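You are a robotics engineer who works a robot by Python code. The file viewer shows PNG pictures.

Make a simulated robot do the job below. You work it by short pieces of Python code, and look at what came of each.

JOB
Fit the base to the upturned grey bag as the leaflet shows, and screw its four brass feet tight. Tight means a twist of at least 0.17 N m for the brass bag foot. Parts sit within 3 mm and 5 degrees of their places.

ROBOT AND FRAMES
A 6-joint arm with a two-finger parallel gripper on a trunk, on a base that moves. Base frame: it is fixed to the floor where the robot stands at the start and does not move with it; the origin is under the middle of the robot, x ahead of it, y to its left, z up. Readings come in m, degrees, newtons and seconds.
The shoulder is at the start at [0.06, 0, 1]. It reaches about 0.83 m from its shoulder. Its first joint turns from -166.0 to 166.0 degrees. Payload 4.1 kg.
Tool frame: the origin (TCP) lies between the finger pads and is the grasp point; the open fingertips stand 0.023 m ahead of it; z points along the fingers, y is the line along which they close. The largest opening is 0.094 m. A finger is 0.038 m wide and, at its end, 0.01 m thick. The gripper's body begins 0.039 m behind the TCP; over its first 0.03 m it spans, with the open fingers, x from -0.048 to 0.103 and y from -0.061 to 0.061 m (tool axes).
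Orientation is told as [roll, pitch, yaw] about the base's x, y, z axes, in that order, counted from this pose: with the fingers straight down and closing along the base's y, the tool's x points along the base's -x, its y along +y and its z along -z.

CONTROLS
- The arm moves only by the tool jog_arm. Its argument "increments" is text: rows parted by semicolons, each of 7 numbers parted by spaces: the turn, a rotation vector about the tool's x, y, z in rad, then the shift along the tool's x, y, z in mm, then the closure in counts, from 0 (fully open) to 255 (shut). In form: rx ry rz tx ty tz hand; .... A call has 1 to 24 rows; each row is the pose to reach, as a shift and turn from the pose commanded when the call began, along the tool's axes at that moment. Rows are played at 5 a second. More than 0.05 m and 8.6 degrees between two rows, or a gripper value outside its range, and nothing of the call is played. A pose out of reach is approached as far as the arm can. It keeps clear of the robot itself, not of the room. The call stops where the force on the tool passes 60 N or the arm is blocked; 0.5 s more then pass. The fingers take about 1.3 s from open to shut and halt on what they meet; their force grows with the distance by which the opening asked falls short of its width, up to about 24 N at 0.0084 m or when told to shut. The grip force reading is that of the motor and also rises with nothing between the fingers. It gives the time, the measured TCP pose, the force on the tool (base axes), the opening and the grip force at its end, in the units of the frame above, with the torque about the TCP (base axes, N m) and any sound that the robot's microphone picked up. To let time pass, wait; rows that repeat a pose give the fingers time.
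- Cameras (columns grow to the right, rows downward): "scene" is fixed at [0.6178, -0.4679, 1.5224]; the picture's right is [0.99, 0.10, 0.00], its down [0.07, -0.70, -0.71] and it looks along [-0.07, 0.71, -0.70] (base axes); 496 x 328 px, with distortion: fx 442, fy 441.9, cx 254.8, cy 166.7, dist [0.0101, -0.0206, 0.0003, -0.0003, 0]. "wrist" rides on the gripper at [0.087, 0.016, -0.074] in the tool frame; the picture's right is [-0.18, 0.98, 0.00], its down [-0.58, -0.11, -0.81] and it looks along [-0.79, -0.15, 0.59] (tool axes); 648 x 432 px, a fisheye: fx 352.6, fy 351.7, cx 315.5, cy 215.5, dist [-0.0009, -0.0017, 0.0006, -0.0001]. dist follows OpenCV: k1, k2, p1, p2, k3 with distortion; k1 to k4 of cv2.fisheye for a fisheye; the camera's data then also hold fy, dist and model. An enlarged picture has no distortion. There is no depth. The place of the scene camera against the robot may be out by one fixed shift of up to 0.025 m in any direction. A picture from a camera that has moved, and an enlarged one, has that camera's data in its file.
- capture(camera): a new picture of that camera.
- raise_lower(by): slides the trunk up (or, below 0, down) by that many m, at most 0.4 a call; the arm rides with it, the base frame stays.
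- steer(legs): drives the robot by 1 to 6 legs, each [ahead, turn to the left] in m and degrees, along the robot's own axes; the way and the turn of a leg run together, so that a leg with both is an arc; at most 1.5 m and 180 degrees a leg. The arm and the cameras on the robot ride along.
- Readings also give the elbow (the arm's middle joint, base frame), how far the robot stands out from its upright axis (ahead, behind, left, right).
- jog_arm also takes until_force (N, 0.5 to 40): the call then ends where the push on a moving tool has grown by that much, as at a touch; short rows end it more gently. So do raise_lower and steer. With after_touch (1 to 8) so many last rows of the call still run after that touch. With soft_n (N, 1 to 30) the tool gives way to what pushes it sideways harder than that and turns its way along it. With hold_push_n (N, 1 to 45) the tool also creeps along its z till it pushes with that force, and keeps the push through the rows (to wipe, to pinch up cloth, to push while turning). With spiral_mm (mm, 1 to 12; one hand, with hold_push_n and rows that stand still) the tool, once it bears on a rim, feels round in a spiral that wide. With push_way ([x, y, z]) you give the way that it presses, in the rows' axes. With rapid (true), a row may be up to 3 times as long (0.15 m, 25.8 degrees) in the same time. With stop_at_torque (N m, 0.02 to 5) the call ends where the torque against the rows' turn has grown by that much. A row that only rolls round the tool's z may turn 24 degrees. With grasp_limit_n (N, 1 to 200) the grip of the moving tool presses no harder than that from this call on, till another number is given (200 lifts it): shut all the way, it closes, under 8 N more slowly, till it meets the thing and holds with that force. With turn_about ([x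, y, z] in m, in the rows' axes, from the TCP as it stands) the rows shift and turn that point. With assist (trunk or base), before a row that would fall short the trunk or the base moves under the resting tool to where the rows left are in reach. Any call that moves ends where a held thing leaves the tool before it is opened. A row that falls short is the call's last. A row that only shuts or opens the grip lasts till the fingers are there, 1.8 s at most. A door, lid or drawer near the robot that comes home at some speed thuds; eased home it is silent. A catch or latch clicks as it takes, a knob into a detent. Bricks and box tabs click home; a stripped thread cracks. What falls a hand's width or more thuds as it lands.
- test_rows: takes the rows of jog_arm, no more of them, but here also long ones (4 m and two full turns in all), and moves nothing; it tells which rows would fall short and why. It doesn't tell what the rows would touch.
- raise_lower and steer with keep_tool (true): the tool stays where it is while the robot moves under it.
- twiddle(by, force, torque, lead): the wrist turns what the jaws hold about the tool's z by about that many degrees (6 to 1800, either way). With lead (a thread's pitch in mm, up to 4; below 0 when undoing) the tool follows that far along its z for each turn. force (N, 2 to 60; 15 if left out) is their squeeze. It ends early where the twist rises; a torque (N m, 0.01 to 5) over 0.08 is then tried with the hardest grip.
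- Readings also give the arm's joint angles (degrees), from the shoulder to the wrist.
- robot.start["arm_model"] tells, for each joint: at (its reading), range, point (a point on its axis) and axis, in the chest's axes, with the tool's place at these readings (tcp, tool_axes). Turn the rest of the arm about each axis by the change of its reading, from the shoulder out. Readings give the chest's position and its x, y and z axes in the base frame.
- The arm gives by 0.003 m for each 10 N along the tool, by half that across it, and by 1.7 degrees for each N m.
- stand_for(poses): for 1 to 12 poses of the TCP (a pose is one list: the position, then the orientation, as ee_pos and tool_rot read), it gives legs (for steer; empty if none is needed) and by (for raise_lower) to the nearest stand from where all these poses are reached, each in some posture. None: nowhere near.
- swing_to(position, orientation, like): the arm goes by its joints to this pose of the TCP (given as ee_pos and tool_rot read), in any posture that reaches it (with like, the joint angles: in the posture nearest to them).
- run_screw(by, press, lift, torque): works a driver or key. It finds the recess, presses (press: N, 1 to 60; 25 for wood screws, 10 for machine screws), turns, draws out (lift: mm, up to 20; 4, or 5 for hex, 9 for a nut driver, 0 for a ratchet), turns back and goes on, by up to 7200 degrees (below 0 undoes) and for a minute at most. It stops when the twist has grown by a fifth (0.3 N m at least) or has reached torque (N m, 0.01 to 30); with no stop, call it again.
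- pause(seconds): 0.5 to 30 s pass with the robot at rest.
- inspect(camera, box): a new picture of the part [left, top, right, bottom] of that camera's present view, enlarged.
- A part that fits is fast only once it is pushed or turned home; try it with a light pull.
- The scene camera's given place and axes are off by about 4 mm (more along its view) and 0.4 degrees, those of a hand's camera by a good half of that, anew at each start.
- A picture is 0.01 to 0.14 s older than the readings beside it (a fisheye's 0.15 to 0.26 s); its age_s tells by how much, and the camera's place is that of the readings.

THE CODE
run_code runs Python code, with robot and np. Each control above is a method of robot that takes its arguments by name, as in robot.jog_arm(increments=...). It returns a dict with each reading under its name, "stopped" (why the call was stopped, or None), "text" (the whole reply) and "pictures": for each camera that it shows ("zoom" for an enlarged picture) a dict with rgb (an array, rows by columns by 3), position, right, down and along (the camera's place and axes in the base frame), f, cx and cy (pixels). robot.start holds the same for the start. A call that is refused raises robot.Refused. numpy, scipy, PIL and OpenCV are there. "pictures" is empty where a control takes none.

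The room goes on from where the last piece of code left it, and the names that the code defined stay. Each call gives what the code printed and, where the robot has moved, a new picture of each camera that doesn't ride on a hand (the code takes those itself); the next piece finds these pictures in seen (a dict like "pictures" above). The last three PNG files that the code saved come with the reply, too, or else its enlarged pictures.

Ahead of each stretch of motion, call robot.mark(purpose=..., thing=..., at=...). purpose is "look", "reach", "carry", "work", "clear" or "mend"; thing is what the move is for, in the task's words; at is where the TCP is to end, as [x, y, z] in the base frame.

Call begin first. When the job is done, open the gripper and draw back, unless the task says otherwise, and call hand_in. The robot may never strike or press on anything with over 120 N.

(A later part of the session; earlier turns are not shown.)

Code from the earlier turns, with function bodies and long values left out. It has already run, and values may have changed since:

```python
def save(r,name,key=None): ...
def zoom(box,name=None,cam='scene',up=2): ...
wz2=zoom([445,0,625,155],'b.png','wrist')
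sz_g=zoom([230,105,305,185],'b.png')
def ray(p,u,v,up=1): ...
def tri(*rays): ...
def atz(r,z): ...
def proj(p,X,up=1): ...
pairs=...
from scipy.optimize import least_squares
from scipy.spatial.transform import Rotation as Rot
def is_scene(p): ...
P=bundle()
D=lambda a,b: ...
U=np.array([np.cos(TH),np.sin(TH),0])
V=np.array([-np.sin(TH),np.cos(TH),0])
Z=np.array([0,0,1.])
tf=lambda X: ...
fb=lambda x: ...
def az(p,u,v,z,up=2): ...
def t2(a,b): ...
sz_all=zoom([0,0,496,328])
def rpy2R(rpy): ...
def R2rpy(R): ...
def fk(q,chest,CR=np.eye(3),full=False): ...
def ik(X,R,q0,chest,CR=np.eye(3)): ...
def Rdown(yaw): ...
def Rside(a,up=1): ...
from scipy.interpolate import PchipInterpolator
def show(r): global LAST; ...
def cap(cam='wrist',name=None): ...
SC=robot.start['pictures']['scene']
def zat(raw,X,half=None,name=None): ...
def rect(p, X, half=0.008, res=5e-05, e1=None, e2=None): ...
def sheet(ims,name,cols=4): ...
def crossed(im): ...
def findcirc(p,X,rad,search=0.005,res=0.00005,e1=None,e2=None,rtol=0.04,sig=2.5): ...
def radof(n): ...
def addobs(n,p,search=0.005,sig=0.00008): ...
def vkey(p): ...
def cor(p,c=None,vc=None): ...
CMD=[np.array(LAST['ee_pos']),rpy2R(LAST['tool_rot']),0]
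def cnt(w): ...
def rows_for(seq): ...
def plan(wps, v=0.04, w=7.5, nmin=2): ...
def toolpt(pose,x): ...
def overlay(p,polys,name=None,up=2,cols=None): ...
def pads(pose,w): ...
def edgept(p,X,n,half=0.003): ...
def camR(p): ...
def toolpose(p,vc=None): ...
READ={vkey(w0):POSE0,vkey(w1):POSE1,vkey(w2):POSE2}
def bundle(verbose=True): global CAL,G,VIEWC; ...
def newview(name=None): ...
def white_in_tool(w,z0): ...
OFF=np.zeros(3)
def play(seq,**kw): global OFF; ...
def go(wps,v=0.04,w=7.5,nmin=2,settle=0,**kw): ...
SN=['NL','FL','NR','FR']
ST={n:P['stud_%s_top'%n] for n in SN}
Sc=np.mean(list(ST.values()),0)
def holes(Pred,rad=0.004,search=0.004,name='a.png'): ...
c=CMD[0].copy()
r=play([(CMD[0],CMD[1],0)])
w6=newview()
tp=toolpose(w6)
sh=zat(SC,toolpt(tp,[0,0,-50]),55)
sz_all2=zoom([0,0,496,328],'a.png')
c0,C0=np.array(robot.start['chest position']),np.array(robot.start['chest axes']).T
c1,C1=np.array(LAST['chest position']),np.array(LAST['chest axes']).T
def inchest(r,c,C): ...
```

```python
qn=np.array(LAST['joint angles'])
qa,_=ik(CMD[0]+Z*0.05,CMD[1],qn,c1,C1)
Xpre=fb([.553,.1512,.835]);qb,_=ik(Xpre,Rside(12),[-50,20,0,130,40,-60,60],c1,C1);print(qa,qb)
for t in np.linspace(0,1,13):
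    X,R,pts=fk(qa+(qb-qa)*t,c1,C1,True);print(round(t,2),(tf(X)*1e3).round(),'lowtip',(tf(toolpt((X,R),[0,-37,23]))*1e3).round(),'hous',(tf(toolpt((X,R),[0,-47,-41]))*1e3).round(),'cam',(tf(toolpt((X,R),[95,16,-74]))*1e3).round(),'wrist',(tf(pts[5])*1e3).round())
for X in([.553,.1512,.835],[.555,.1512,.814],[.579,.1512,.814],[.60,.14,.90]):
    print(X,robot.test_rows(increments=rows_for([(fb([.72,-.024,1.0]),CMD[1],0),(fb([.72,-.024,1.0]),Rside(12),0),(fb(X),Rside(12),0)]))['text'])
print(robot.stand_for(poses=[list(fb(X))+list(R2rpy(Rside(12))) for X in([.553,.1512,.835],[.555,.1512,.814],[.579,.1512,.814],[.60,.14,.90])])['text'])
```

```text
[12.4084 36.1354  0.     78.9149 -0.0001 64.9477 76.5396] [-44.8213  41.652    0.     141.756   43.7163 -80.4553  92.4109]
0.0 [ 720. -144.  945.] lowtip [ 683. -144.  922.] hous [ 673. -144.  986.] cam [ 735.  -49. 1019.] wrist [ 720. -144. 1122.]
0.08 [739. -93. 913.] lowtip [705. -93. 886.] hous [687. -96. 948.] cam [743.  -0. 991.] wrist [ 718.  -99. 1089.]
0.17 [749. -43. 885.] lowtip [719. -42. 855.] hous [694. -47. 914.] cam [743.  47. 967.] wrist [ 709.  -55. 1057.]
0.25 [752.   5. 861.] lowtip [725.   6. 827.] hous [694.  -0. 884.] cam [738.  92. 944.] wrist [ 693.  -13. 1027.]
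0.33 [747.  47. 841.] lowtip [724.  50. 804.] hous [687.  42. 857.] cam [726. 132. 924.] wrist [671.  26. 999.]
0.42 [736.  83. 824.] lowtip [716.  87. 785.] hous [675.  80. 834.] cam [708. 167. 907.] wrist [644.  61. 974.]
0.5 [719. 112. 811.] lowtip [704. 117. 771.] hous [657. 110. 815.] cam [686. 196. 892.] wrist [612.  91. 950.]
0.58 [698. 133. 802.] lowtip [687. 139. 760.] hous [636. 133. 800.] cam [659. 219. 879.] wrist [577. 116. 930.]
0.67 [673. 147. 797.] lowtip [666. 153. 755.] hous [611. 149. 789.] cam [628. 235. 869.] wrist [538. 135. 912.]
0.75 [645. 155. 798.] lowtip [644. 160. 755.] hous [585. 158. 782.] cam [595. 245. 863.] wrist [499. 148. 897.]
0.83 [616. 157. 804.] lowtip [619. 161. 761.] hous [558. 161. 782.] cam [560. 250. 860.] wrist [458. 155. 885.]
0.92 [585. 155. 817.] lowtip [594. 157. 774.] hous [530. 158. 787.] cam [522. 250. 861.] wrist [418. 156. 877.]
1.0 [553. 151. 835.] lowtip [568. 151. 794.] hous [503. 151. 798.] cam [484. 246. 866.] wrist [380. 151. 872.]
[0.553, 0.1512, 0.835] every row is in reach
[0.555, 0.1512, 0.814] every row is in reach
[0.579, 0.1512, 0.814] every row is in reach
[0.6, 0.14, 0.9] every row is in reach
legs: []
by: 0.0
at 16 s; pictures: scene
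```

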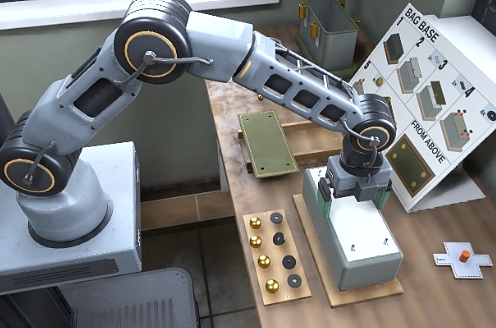

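```python
def chest(): return np.array(LAST['chest position']),np.array(LAST['chest axes']).T
def jplan(wps,v=0.04,w=7.5,verbose=True):
    # wps: (X,R,g,q guess); smooth in joint space, handed over as tool rows
    c,C=chest();W=[(CMD[0],CMD[1],CMD[2],LAST['joint angles'])]+list(wps);Q=[]
    for X,R,g,qg in W: Q.append(ik(X,R,Q[-1] if qg is None else qg,c,C)[0])
    s=[0]
    for a,b in zip(W,W[1:]): s.append(s[-1]+max(np.linalg.norm(a[0]-b[0])/v,np.degrees(Rot.from_matrix(a[1].T@b[1]).magnitude())/w,0.3))
    f=PchipInterpolator(s,Q);n=int(s[-1])+1
    while True:
        sp=np.minimum(1,np.minimum(np.arange(1,n+1),np.arange(n,0,-1))/2.2);ss=np.minimum(np.cumsum(sp)/sp.sum()*s[-1],s[-1])
        seq=[]
        for t in ss:
            X,R=fk(f(t),c,C);seq.append((X,Rot.from_matrix(R).as_matrix(),W[min(len(W)-1,int(np.searchsorted(s,t-1e-9)))][2]))
        pr=[tuple(CMD)]+seq
        if all(np.linalg.norm(a[0]-b[0])<0.049 and np.degrees(Rot.from_matrix(a[1].T@b[1]).magnitude())<8.4 for a,b in zip(pr,seq)): break
        n+=1
    if verbose:
        for t,(X,R,g) in zip(ss,seq): print(f(t).round(0),(tf(X)*1e3).round(),'lowtip',(tf(toolpt((X,R),[0,-45,23]))*1e3).round(),'hous',(tf(toolpt((X,R),[0,-47,-41]))*1e3).round(),g)
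    return seq
g53=cnt(0.053)
seq=jplan([(CMD[0]+Z*0.03,CMD[1],0,None),(fb([.705,-.02,.975]),Rside(38),g53,[0,20,0,110,0,-10,90]),(fb([.60,.115,.90]),Rside(16),g53,[-30,30,0,135,30,-60,90]),(fb([.555,.1512,.84]),Rside(12),g53,None),(fb([.555,.1512,.817]),Rside(12),g53,None)])
print(robot.test_rows(increments=rows_for(seq))['text'])
```

```text
[12. 39.  0. 81. -0. 61. 77.] [ 720. -144.  912.] lowtip [ 675. -144.  890.] hous [ 673. -144.  954.] 0
[12. 36.  0. 81.  0. 62. 77.] [ 722. -144.  938.] lowtip [ 678. -144.  914.] hous [ 674. -144.  978.] 111
[12. 32.  0. 83.  0. 58. 78.] [ 725. -138.  958.] lowtip [ 683. -139.  930.] hous [ 673. -137.  993.] 111
[11. 28.  0. 88.  0. 50. 79.] [ 727. -127.  972.] lowtip [ 689. -128.  939.] hous [ 672. -125. 1001.] 111
[ 9. 24.  0. 95.  1. 41. 81.] [ 728. -111.  980.] lowtip [ 694. -112.  942.] hous [ 670. -109. 1001.] 111
[  7.  20.   0. 102.   1.  29.  83.] [726. -92. 984.] lowtip [698. -93. 942.] hous [665. -89. 997.] 111
[  5.  16.   0. 109.   2.  18.  85.] [722. -70. 984.] lowtip [700. -71. 939.] hous [659. -68. 989.] 111
[  2.  14.   0. 116.   2.   6.  86.] [714. -47. 982.] lowtip [699. -48. 934.] hous [652. -46. 978.] 111
[ -1.  13.   0. 122.   3.  -5.  87.] [706. -25. 977.] lowtip [696. -25. 927.] hous [645. -24. 966.] 111
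[ -4.  13.   0. 127.   5. -16.  87.] [697.   3. 965.] lowtip [691.   3. 915.] hous [637.   1. 949.] 111
[ -9.  14.   0. 132.  10. -27.  86.] [679.  36. 948.] lowtip [677.  38. 897.] hous [620.  35. 927.] 111
[-16.  17.   0. 137.  17. -39.  85.] [655.  66. 928.] lowtip [656.  69. 878.] hous [597.  66. 903.] 111
[-23.  19.   0. 141.  25. -50.  84.] [628.  89. 912.] lowtip [633.  91. 862.] hous [573.  89. 884.] 111
[-29.  23.   0. 143.  31. -60.  83.] [606. 107. 902.] lowtip [614. 108. 852.] hous [553. 108. 870.] 111
[-36.  27.   0. 143.  37. -69.  84.] [589. 129. 892.] lowtip [601. 129. 843.] hous [538. 129. 857.] 111
[-42.  35.   0. 143.  42. -76.  88.] [566. 150. 864.] lowtip [579. 150. 816.] hous [516. 150. 827.] 111
[-45.  42.   0. 142.  44. -81.  92.] [554. 150. 834.] lowtip [567. 150. 785.] hous [504. 150. 796.] 111
[-45.  46.   0. 140.  43. -82.  94.] [555. 151. 817.] lowtip [568. 151. 768.] hous [505. 151. 780.] 111
every row is in reach
at 16 s; pictures: scene
```

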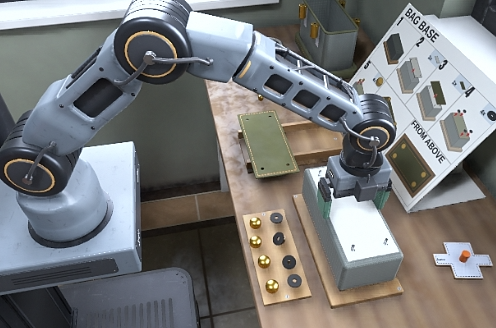

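```python
seq=[(X,R,0 if i<3 else g) for i,(X,R,g) in enumerate(seq)]
robot.mark(purpose='reach',thing='green base panel',at=list(fb([.579,.1512,.814])))
r=play(seq+seq[-1:])
w7=newview('a.png');s7=zat(SC,fb([.56,.15,.81]),35)
tp=READ[vkey(w7)];overlay(s7,pads(tp,r['gripper_width']*1e3),'b.png');
```

```text
t 19.5 stop None | uvz [554.9 148.5 815. ] rot [78.1, 0.3, -72.5] F [0.6 0.5 0. ] M [ 0.03  0.01 -0.04] w 0.0528 gf 0.1 q [-43.9, 46.0, 0.0, 140.0, 42.4, -82.4, 94.3]
   read-cmd [-0.09 -2.72 -2.  ] [ 0.3  -0.1   0.11] ["joints allow a turn about the tool's z of: [70.0, -260.0]"]
at 20 s; pictures: scene, a.png, b.png
```

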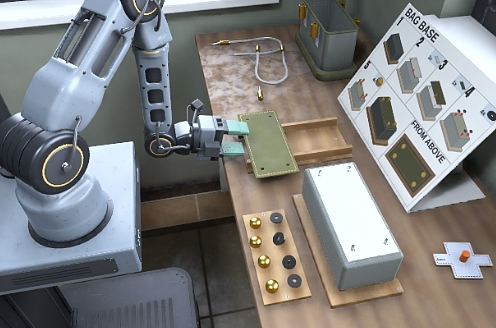

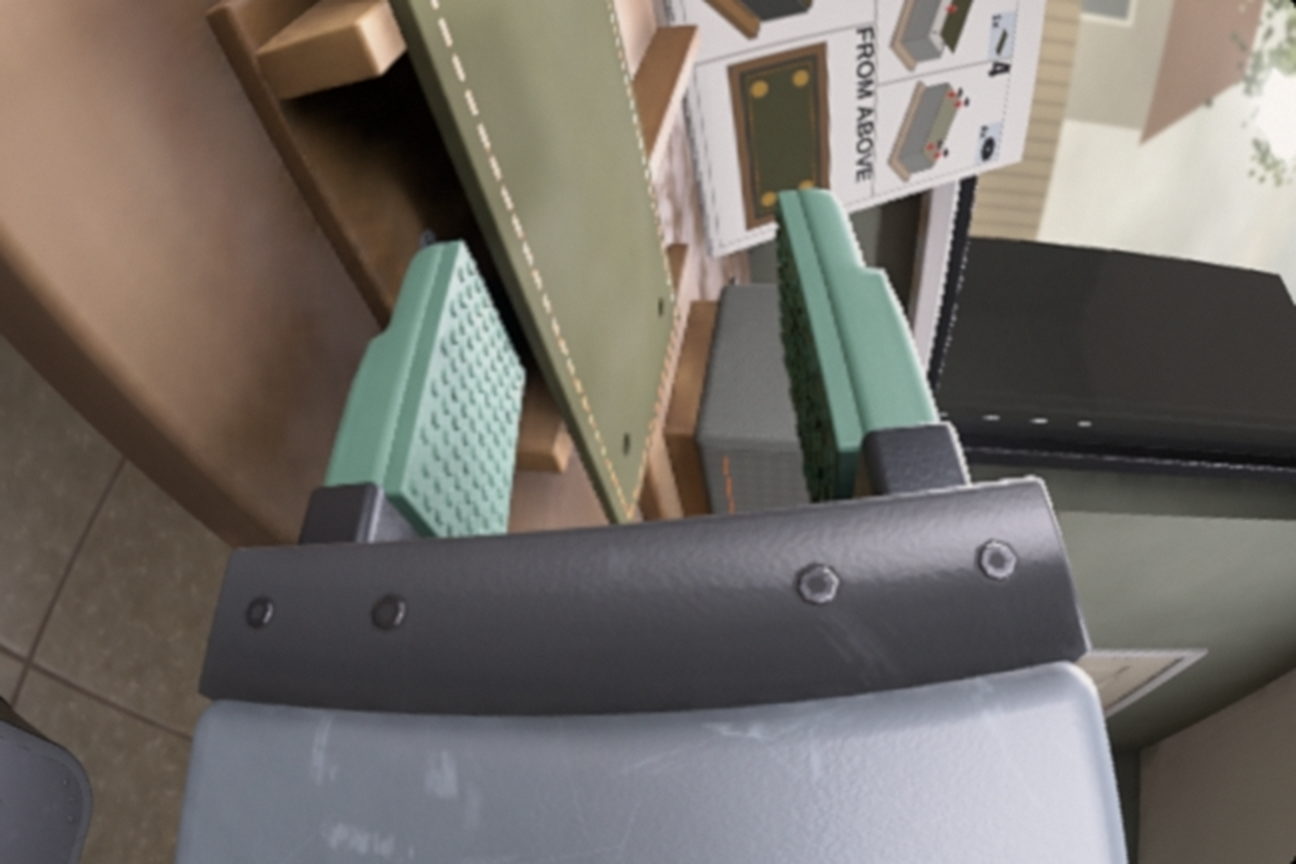

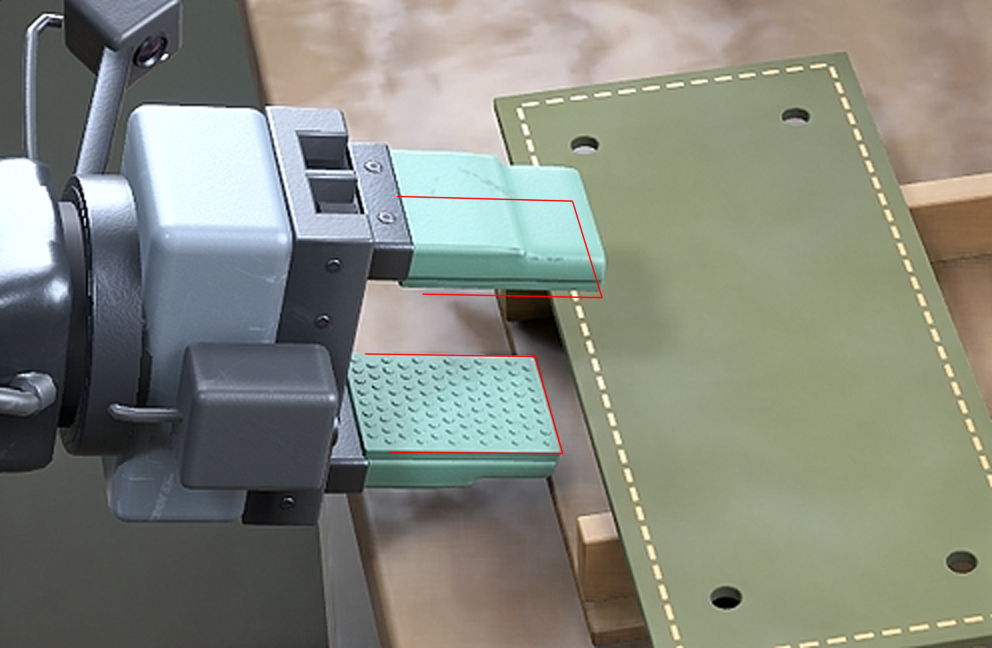

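```python
w7=newview()
f=zat(w7,fb([.579,.17,.785]),110)
L=lambda u,z:[fb([u,v,z]) for v in(0.04,0.22)]
overlay(f,[L(.5793,.7929),L(.5793,.7899),L(.570,.7678),L(.6807,.7929)],'a.png');
print(tf(toolpose(w7)[0]))
```

```text
[0.5547 0.1482 0.8143]
at 20 s; pictures: a.png
```

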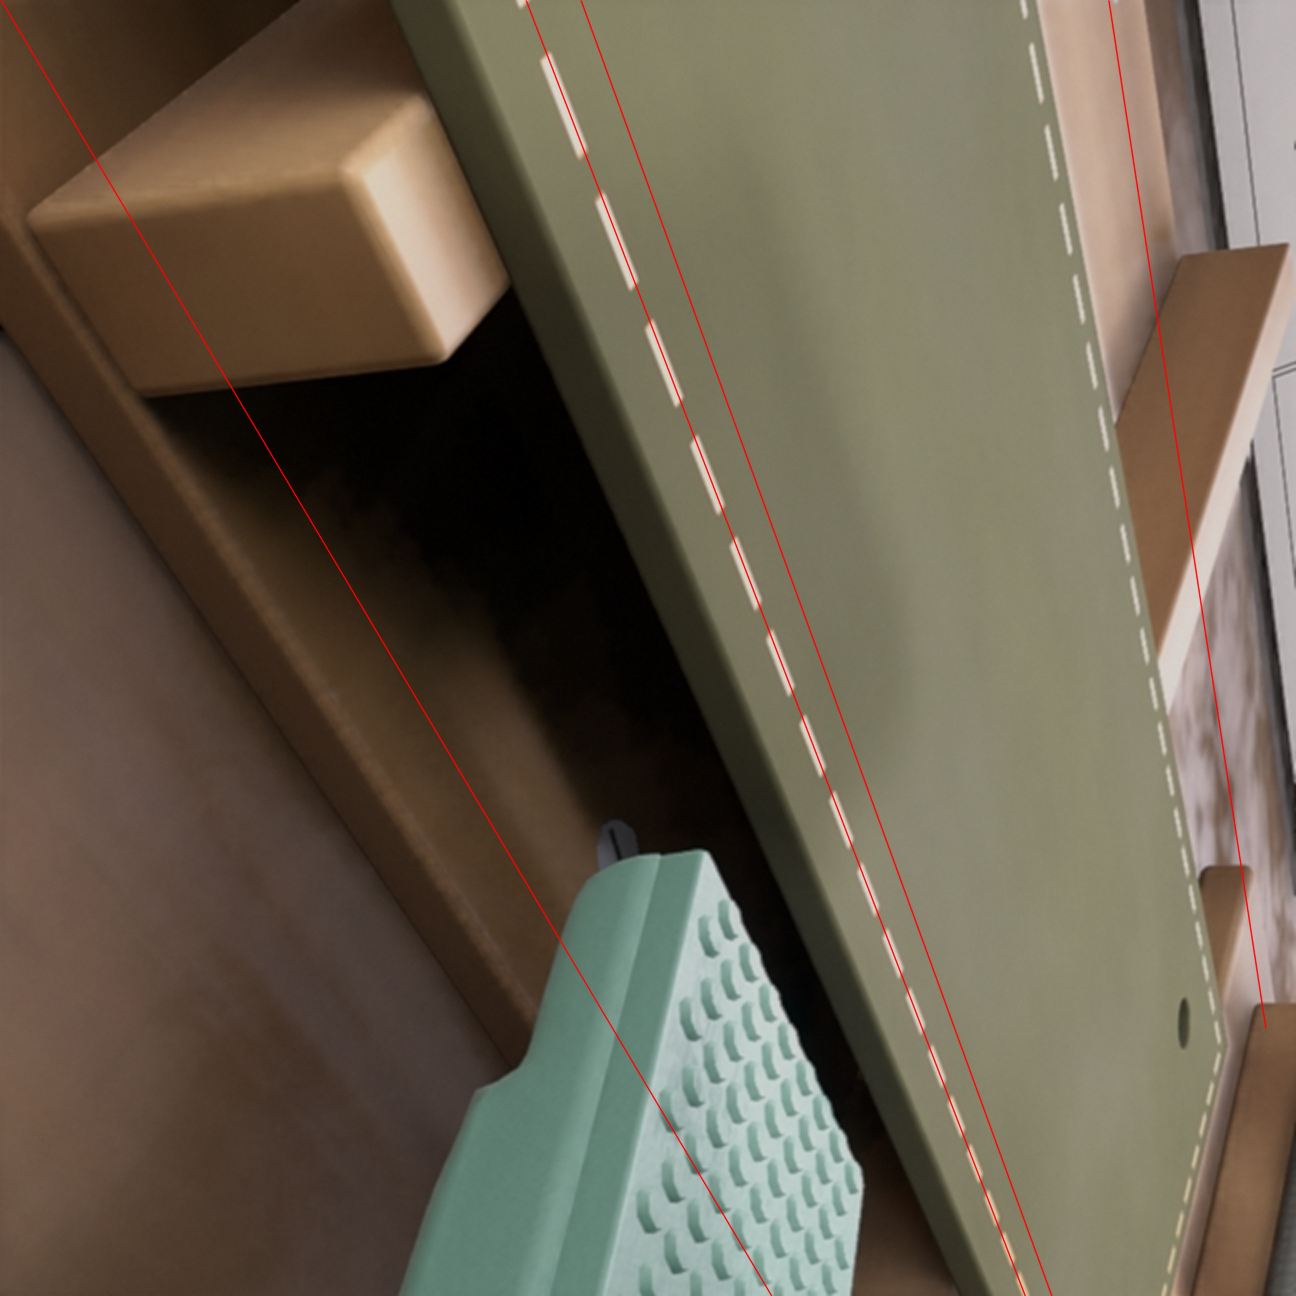

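```python
r=go([(CMD[0]+fb([0.024,0.0022,-0.001]),None,None)],v=0.006,until_force=3,settle=2)
w8=newview();f=zat(w8,fb([.585,.16,.785]),110)
overlay(f,[L(.5793,.7929),L(.5793,.7899),L(.570,.7678),L(.6807,.7929)],'a.png');
zat(SC,fb([.58,.15,.81]),35,'b.png');
```

```text
t 21.3 stop None | uvz [578.3 150.5 814.9] rot [78.0, 0.3, -72.5] F [ 0.2 -0.1  0.3] M [0.01 0.04 0.  ] w 0.0528 gf 0.1 q [-40.8, 46.1, 0.0, 136.6, 39.7, -79.9, 92.0]
   read-cmd [-0.72 -2.91 -1.1 ] [0.3  0.   0.11] ['mean force: [-0.24, 0.14, -0.45]', "joints allow a turn about the tool's z of: [80.0, -260.0]"]
at 21 s; pictures: scene, a.png, b.png
```

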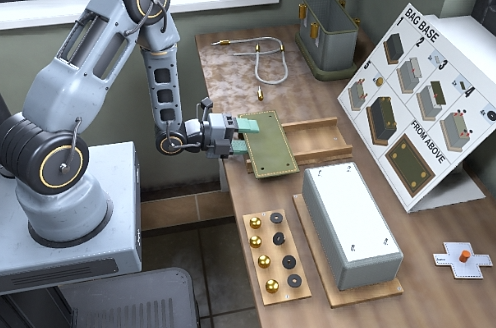

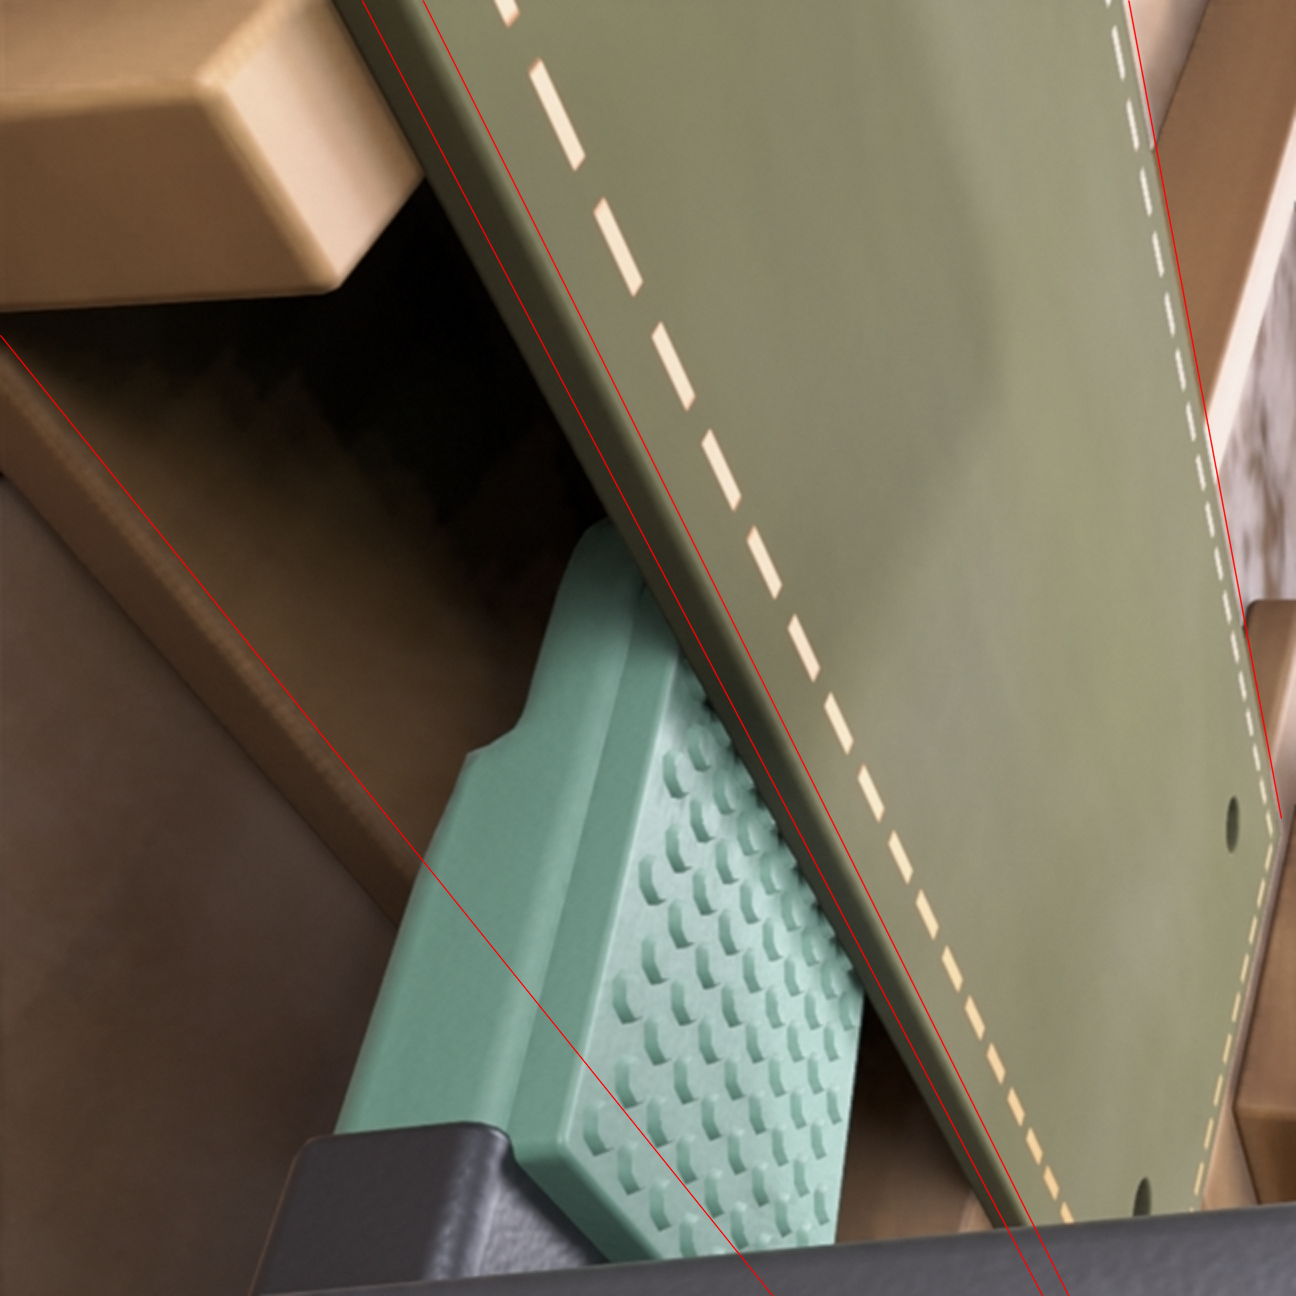

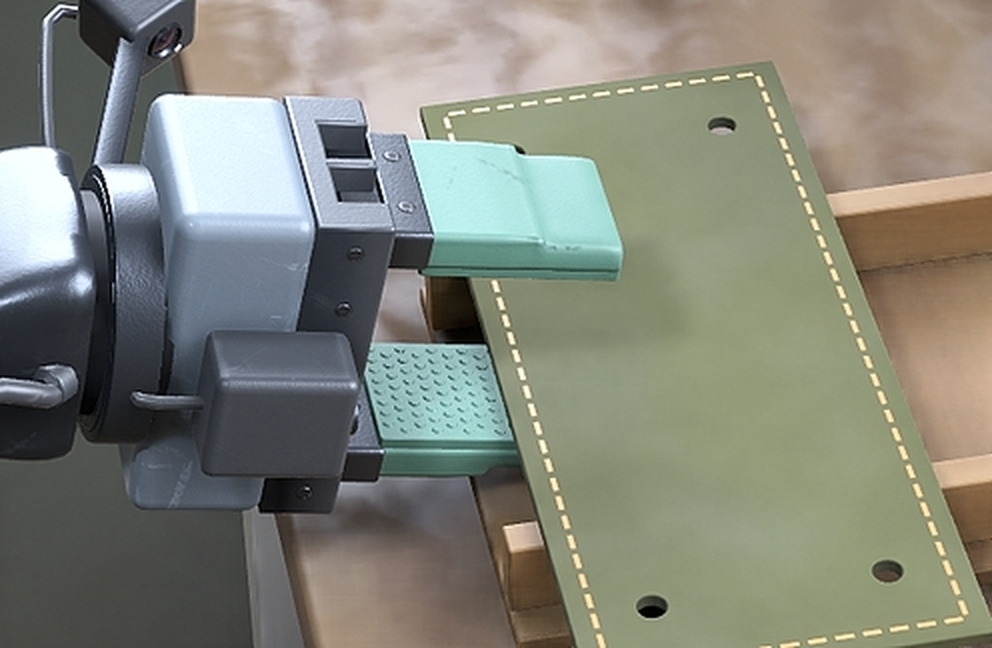

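```python
r=play([(CMD[0],CMD[1],g) for g in(145,180,210,235,255,255)],grasp_limit_n=200)
w9=newview('a.png');zat(SC,fb([.61,.15,.81]),40,'b.png');
```

```text
t 23.9 stop None | uvz [578.3 151.  814.6] rot [77.9, 0.1, -72.5] F [-0.1  0.3 -0.1] M [0.02 0.02 0.  ] w 0.0033 gf 23.8 q [-40.9, 46.0, 0.0, 136.6, 39.8, -79.8, 91.8]
   read-cmd [-0.66 -2.41 -1.4 ] [0.1  0.1  0.11] ['mean force: [-0.02, 0.01, -0.25]', "joints allow a turn about the tool's z of: [80.0, -260.0]"]
at 24 s; pictures: scene, a.png, b.png
```

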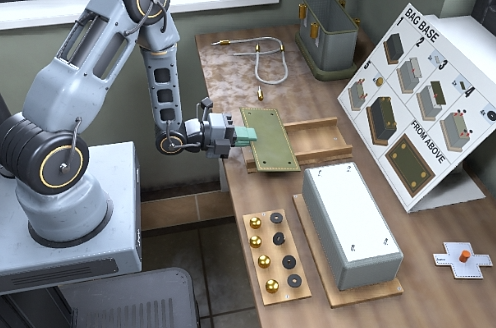

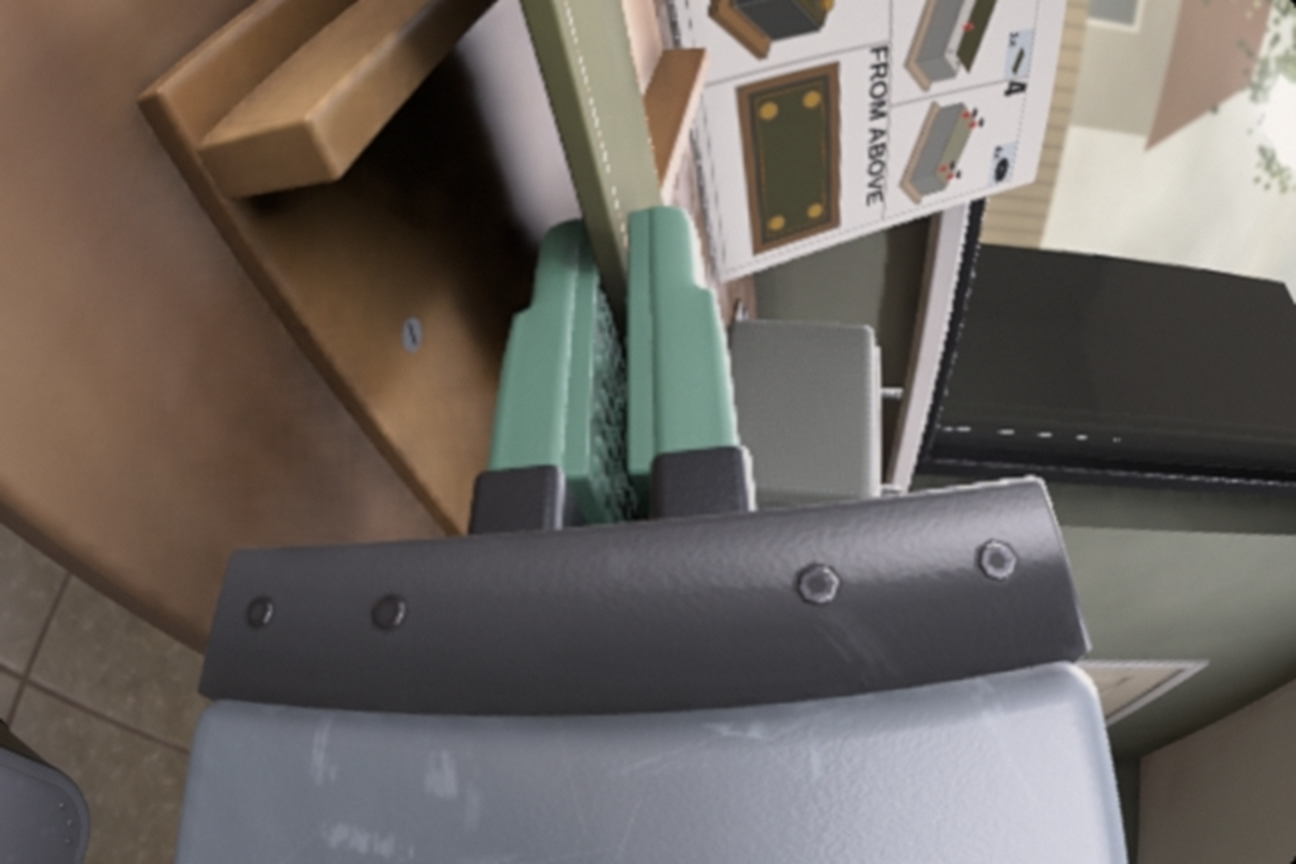

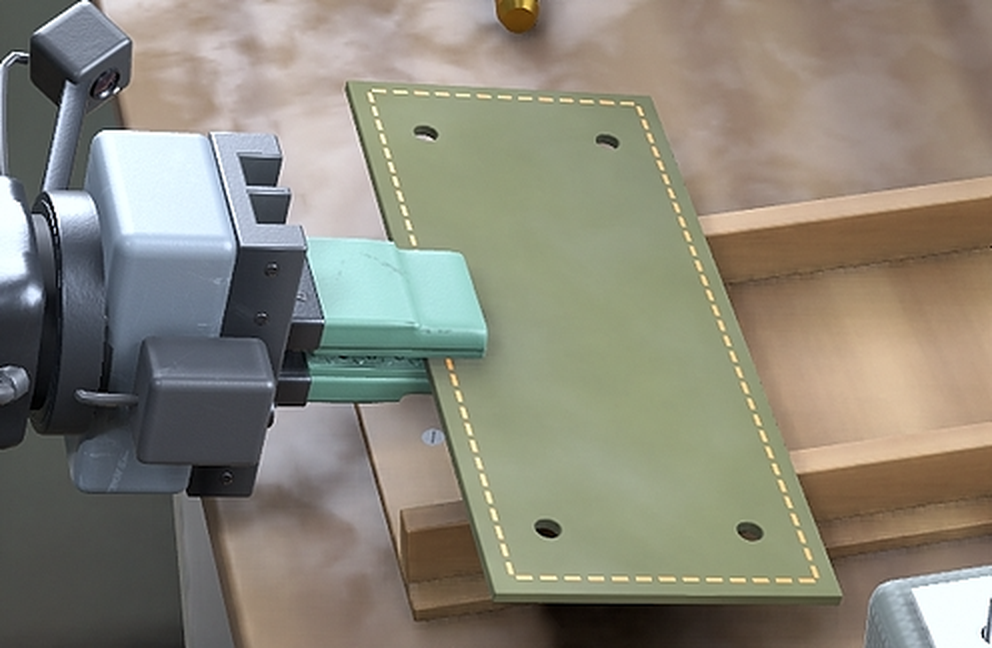

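```python
Gc0=np.mean([P['g_'+n] for n in SN],0);GM={n:P['g_'+n]-Gc0 for n in SN}
def green_pose(c,R,search=0.004,zprior=None,name='a.png'):
    fs={};
    for n in SN:
        X=c+R@GM[n];fs[n]=findcirc(zat(SC,X,14),X,0.004,search,e1=-R@V,e2=-R@U)
    sheet([f['vis'] for f in fs.values()],name)
    def res(x):
        Rr=Rot.from_rotvec(x[3:]).as_matrix()@R;r=[]
        for n,f in fs.items(): r+=list((proj(cor(f['pic']),c+x[:3]+Rr@GM[n])-f['uv'])/0.4)
        if zprior: r.append(x[2]/zprior)
        return r
    s=least_squares(res,np.zeros(6),x_scale=0.001);c2=c+s.x[:3];R2=Rot.from_rotvec(s.x[3:]).as_matrix()@R
    print('centre',(tf(c2)*1e3).round(2),'rot uvz',np.degrees(tf(Rot.from_matrix(R2).as_rotvec())).round(2),'res',np.round(s.fun,1),'sd',(np.sqrt(np.diag(np.linalg.inv(s.jac.T@s.jac)))*1e3).round(1))
    return c2,R2
Rv=lambda a:Rot.from_rotvec(V*np.radians(a)).as_matrix()
tp=(np.array(LAST['ee_pos']),rpy2R(LAST['tool_rot']))
gc,gR=green_pose(toolpt(tp,[0,2,57]),Rv(12))
print('in tool',(gc-tp[0])@tp[1]*1e3)
```

```text
centre [634.79 151.17 805.5 ] rot uvz [-0.01 12.2  -0.5 ] res [-0.1 -0.5  0.1  0.5  0.   0.5 -0.1 -0.5] sd [0.1 1.  0.9 1.3 1.7 0.5]
in tool [ 0.0438  2.938  57.1022]
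at 24 s; pictures: a.png
```

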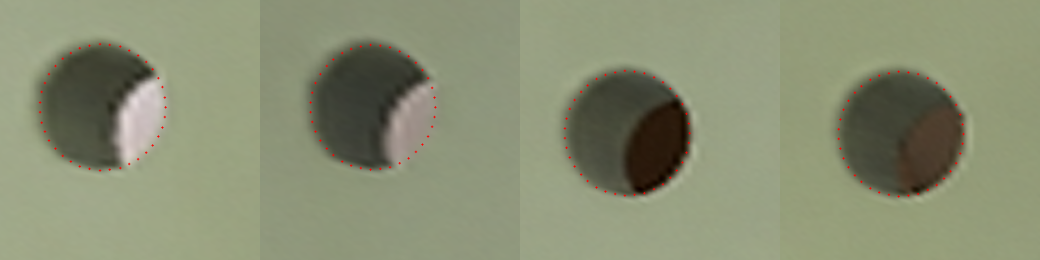

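```python
def moveobj(c,R,c2,R2):
    # commanded tool pose that takes the held thing from (c,R) to (c2,R2)
    dR=R2@R.T;t=np.array(LAST['ee_pos']);return CMD[0]+(c2+dR@(t-c)-t),dR@CMD[1]
Xt,Rt=moveobj(gc,gR,Sc+Z*0.011,Rv(6));Xt=Xt+OFF*0.5;print(tf(Xt))
c=CMD[0].copy()
seq=plan([(c+fb([0.004,0,0.025]),None,255),(c+fb([0.025,-0.01,0.09]),Rside(8),255),(c+fb([0.06,-0.08,0.118]),Rt,255),(Xt+Z*0.02+V*0.02,Rt,255),(Xt+Z*0.003,Rt,255),(Xt,Rt,255)],v=0.03)
t=robot.test_rows(increments=rows_for(seq))['text'];print(len(seq),t)
if t.startswith('every'):
    robot.mark(purpose='carry',thing='green base panel',at=list(Xt-Z*0.014))
    r=play(seq)
    gc,gR=green_pose(Sc+Z*0.011,Rv(6),0.005);zoom([240,130,410,262],'b.png')
    tp=(np.array(LAST['ee_pos']),rpy2R(LAST['tool_rot']));print('in tool',(gc-tp[0])@tp[1]*1e3)
```

```text
[ 0.6631 -0.1476  0.9018]
16 every row is in reach
t 27.6 stop None | uvz [ 663.5 -148.6  902.1] rot [84.4, 0.2, -72.2] F [-0.7  0.4 -1. ] M [ 0.    0.07 -0.03] w 0.0033 gf 24.0 q [23.1, 33.8, 0.0, 133.3, -25.3, -72.6, 95.7]
   read-cmd [ 0.44 -1.    0.31] [ 0.19 -0.2  -0.08] ["joints allow a turn about the tool's z of: [70.0, -260.0]"]
centre [ 719.75 -149.08  898.82] rot uvz [ 0.1   5.8  -0.27] res [-0.4 -0.1  0.5  0.1  0.3  0.1 -0.3 -0.1] sd [0.1 0.4 0.5 1.2 1.5 0.5]
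in tool [-0.8532  2.2241 56.3014]
at 28 s; pictures: scene, a.png, b.png
```

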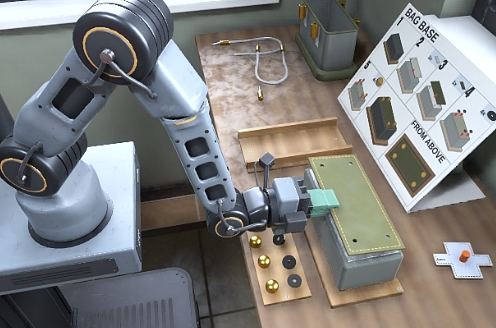

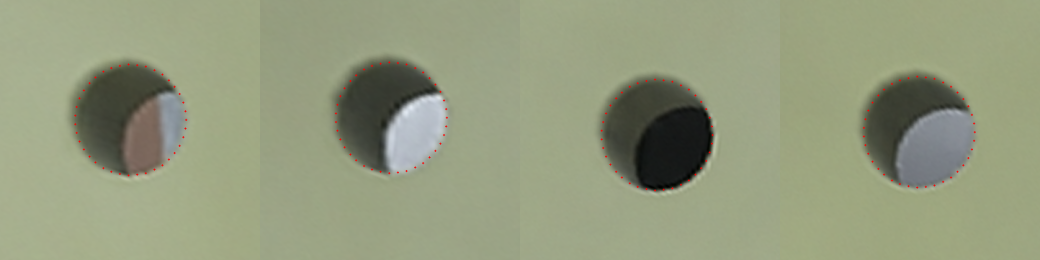

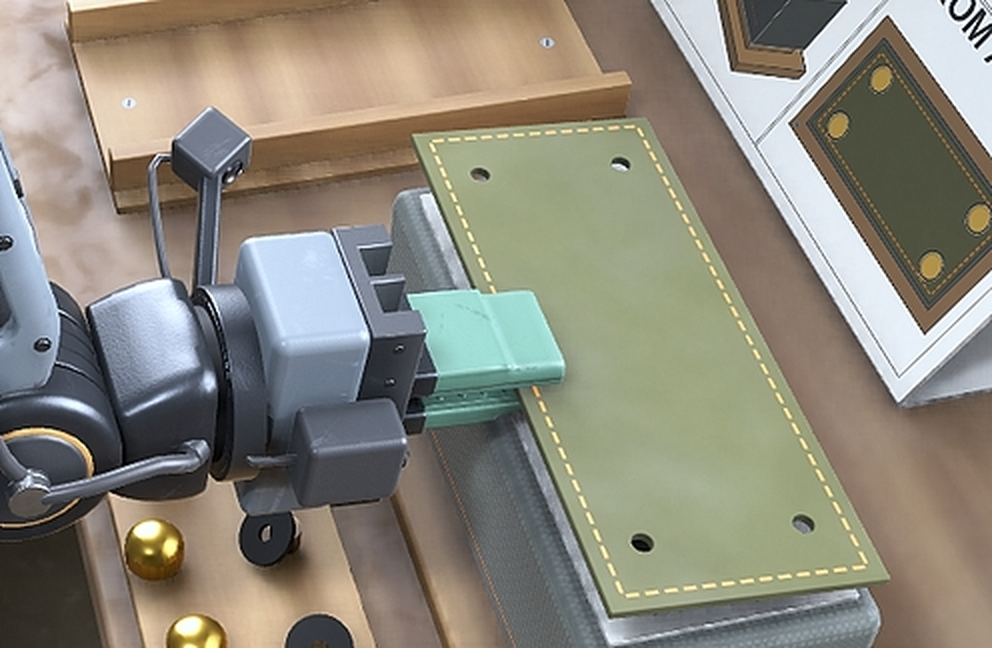

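```python
Xt,Rt=moveobj(gc,gR,Sc+U*0.0003+Z*0.009,Rv(6))
r=go([(Xt,Rt,255),(Xt-Z*0.0115,Rt,255)],v=0.003,until_force=3)
gc,gR=green_pose(Sc+Z*(r['ee_pos'][2]-0.9021+0.0114),Rv(6),0.003);zoom([285,150,410,262],'b.png');w10=newview('c.png')
```

```text
t 29.0 stop None | uvz [ 662.2 -147.4  887.2] rot [84.3, -0.3, -71.7] F [ 0.4  0.5 -0.8] M [-0.01  0.04  0.01] w 0.0033 gf 23.5 q [23.2, 36.5, 0.0, 132.4, -25.6, -74.2, 94.5]
   read-cmd [-1.22 -0.41 -0.6 ] [-0.23 -0.3   0.15] ["joints allow a turn about the tool's z of: [70.0, -260.0]"]
centre [ 720.18 -147.47  883.81] rot uvz [-0.36  5.77  0.29] res [-1.   0.9  0.9 -0.9  0.7 -0.9 -0.6  0.9] sd [0.1 0.4 0.5 1.2 1.5 0.6]
at 29 s; pictures: scene, a.png, b.png, c.png
```

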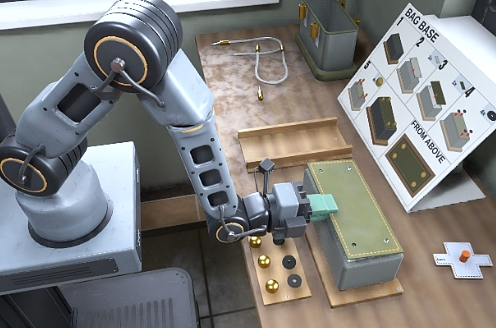

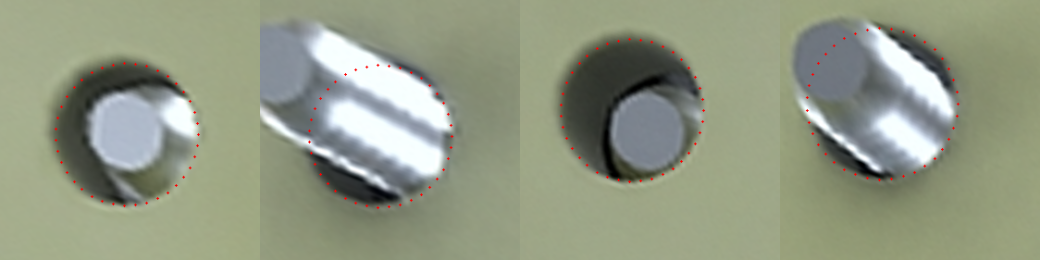

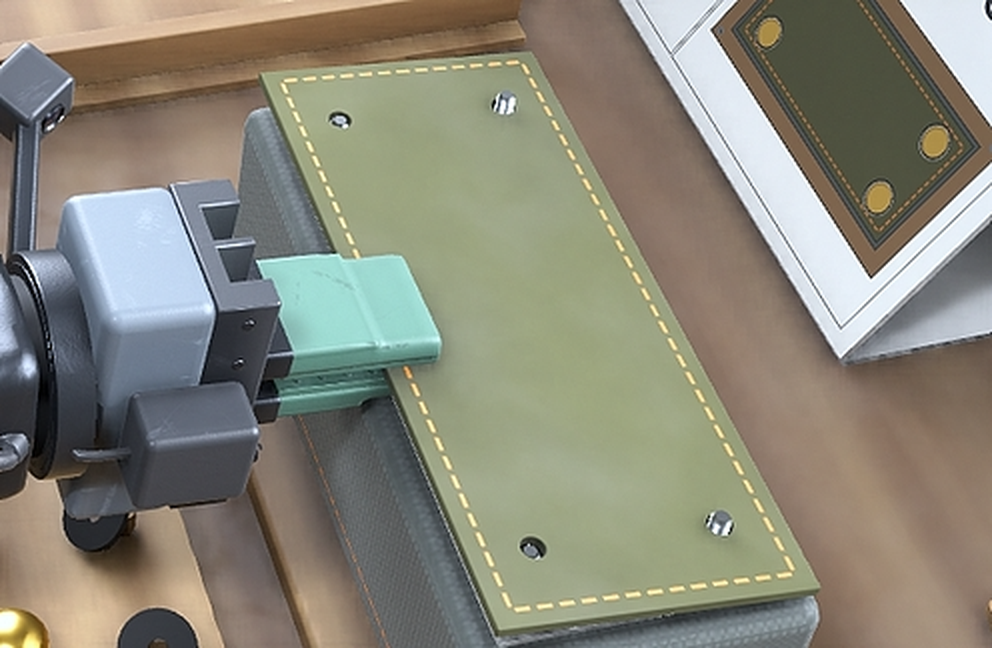

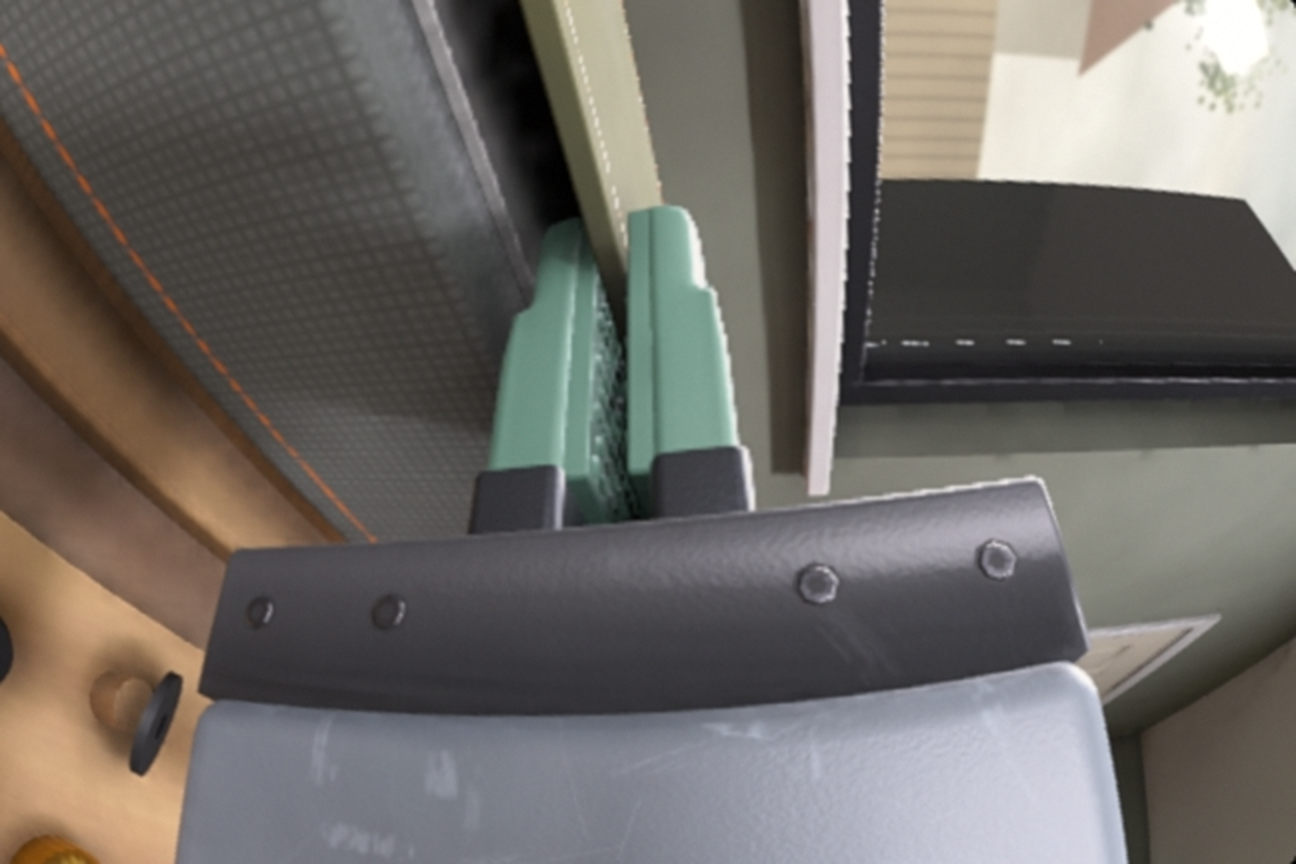

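```python
W3c=fb([.5982,-.1824,.7799]);W2c=fb([.5914,-.1241,.7792])
w10w3=zat(w10,W3c,40,'c.png')
c=CMD[0].copy();g=cnt(0.008)
robot.mark(purpose='clear',thing='green base panel',at=list(c+fb([-0.03,0,0.003])))
seq=[(c+fb([du*1e-3,0,dz*1e-3]),CMD[1],g) for du,dz in[(0,0.6),(0,1.7),(-0.7,2.5),(-3,2.6),(-7,2.6),(-11,2.6),(-15,2.6),(-19,2.6),(-23,2.6),(-26,3),(-27,3.3)]]
r=play(seq)
zoom([285,150,410,262],'a.png');w11=newview('b.png');w11w3=zat(w11,W3c,40)
```

```text
t 32.0 stop None | uvz [ 637.7 -147.5  891. ] rot [84.0, -0.3, -71.9] F [ 0.8 -0.5  0. ] M [0.01 0.02 0.02] w 0.0085 gf 0.1 q [25.2, 34.4, 0.0, 137.3, -27.4, -76.6, 93.6]
   read-cmd [ 1.23 -0.48 -0.1 ] [-0.23 -0.   -0.05] ["joints allow a turn about the tool's z of: [70.0, -260.0]"]
at 32 s; pictures: scene, c.png, a.png, b.png
```

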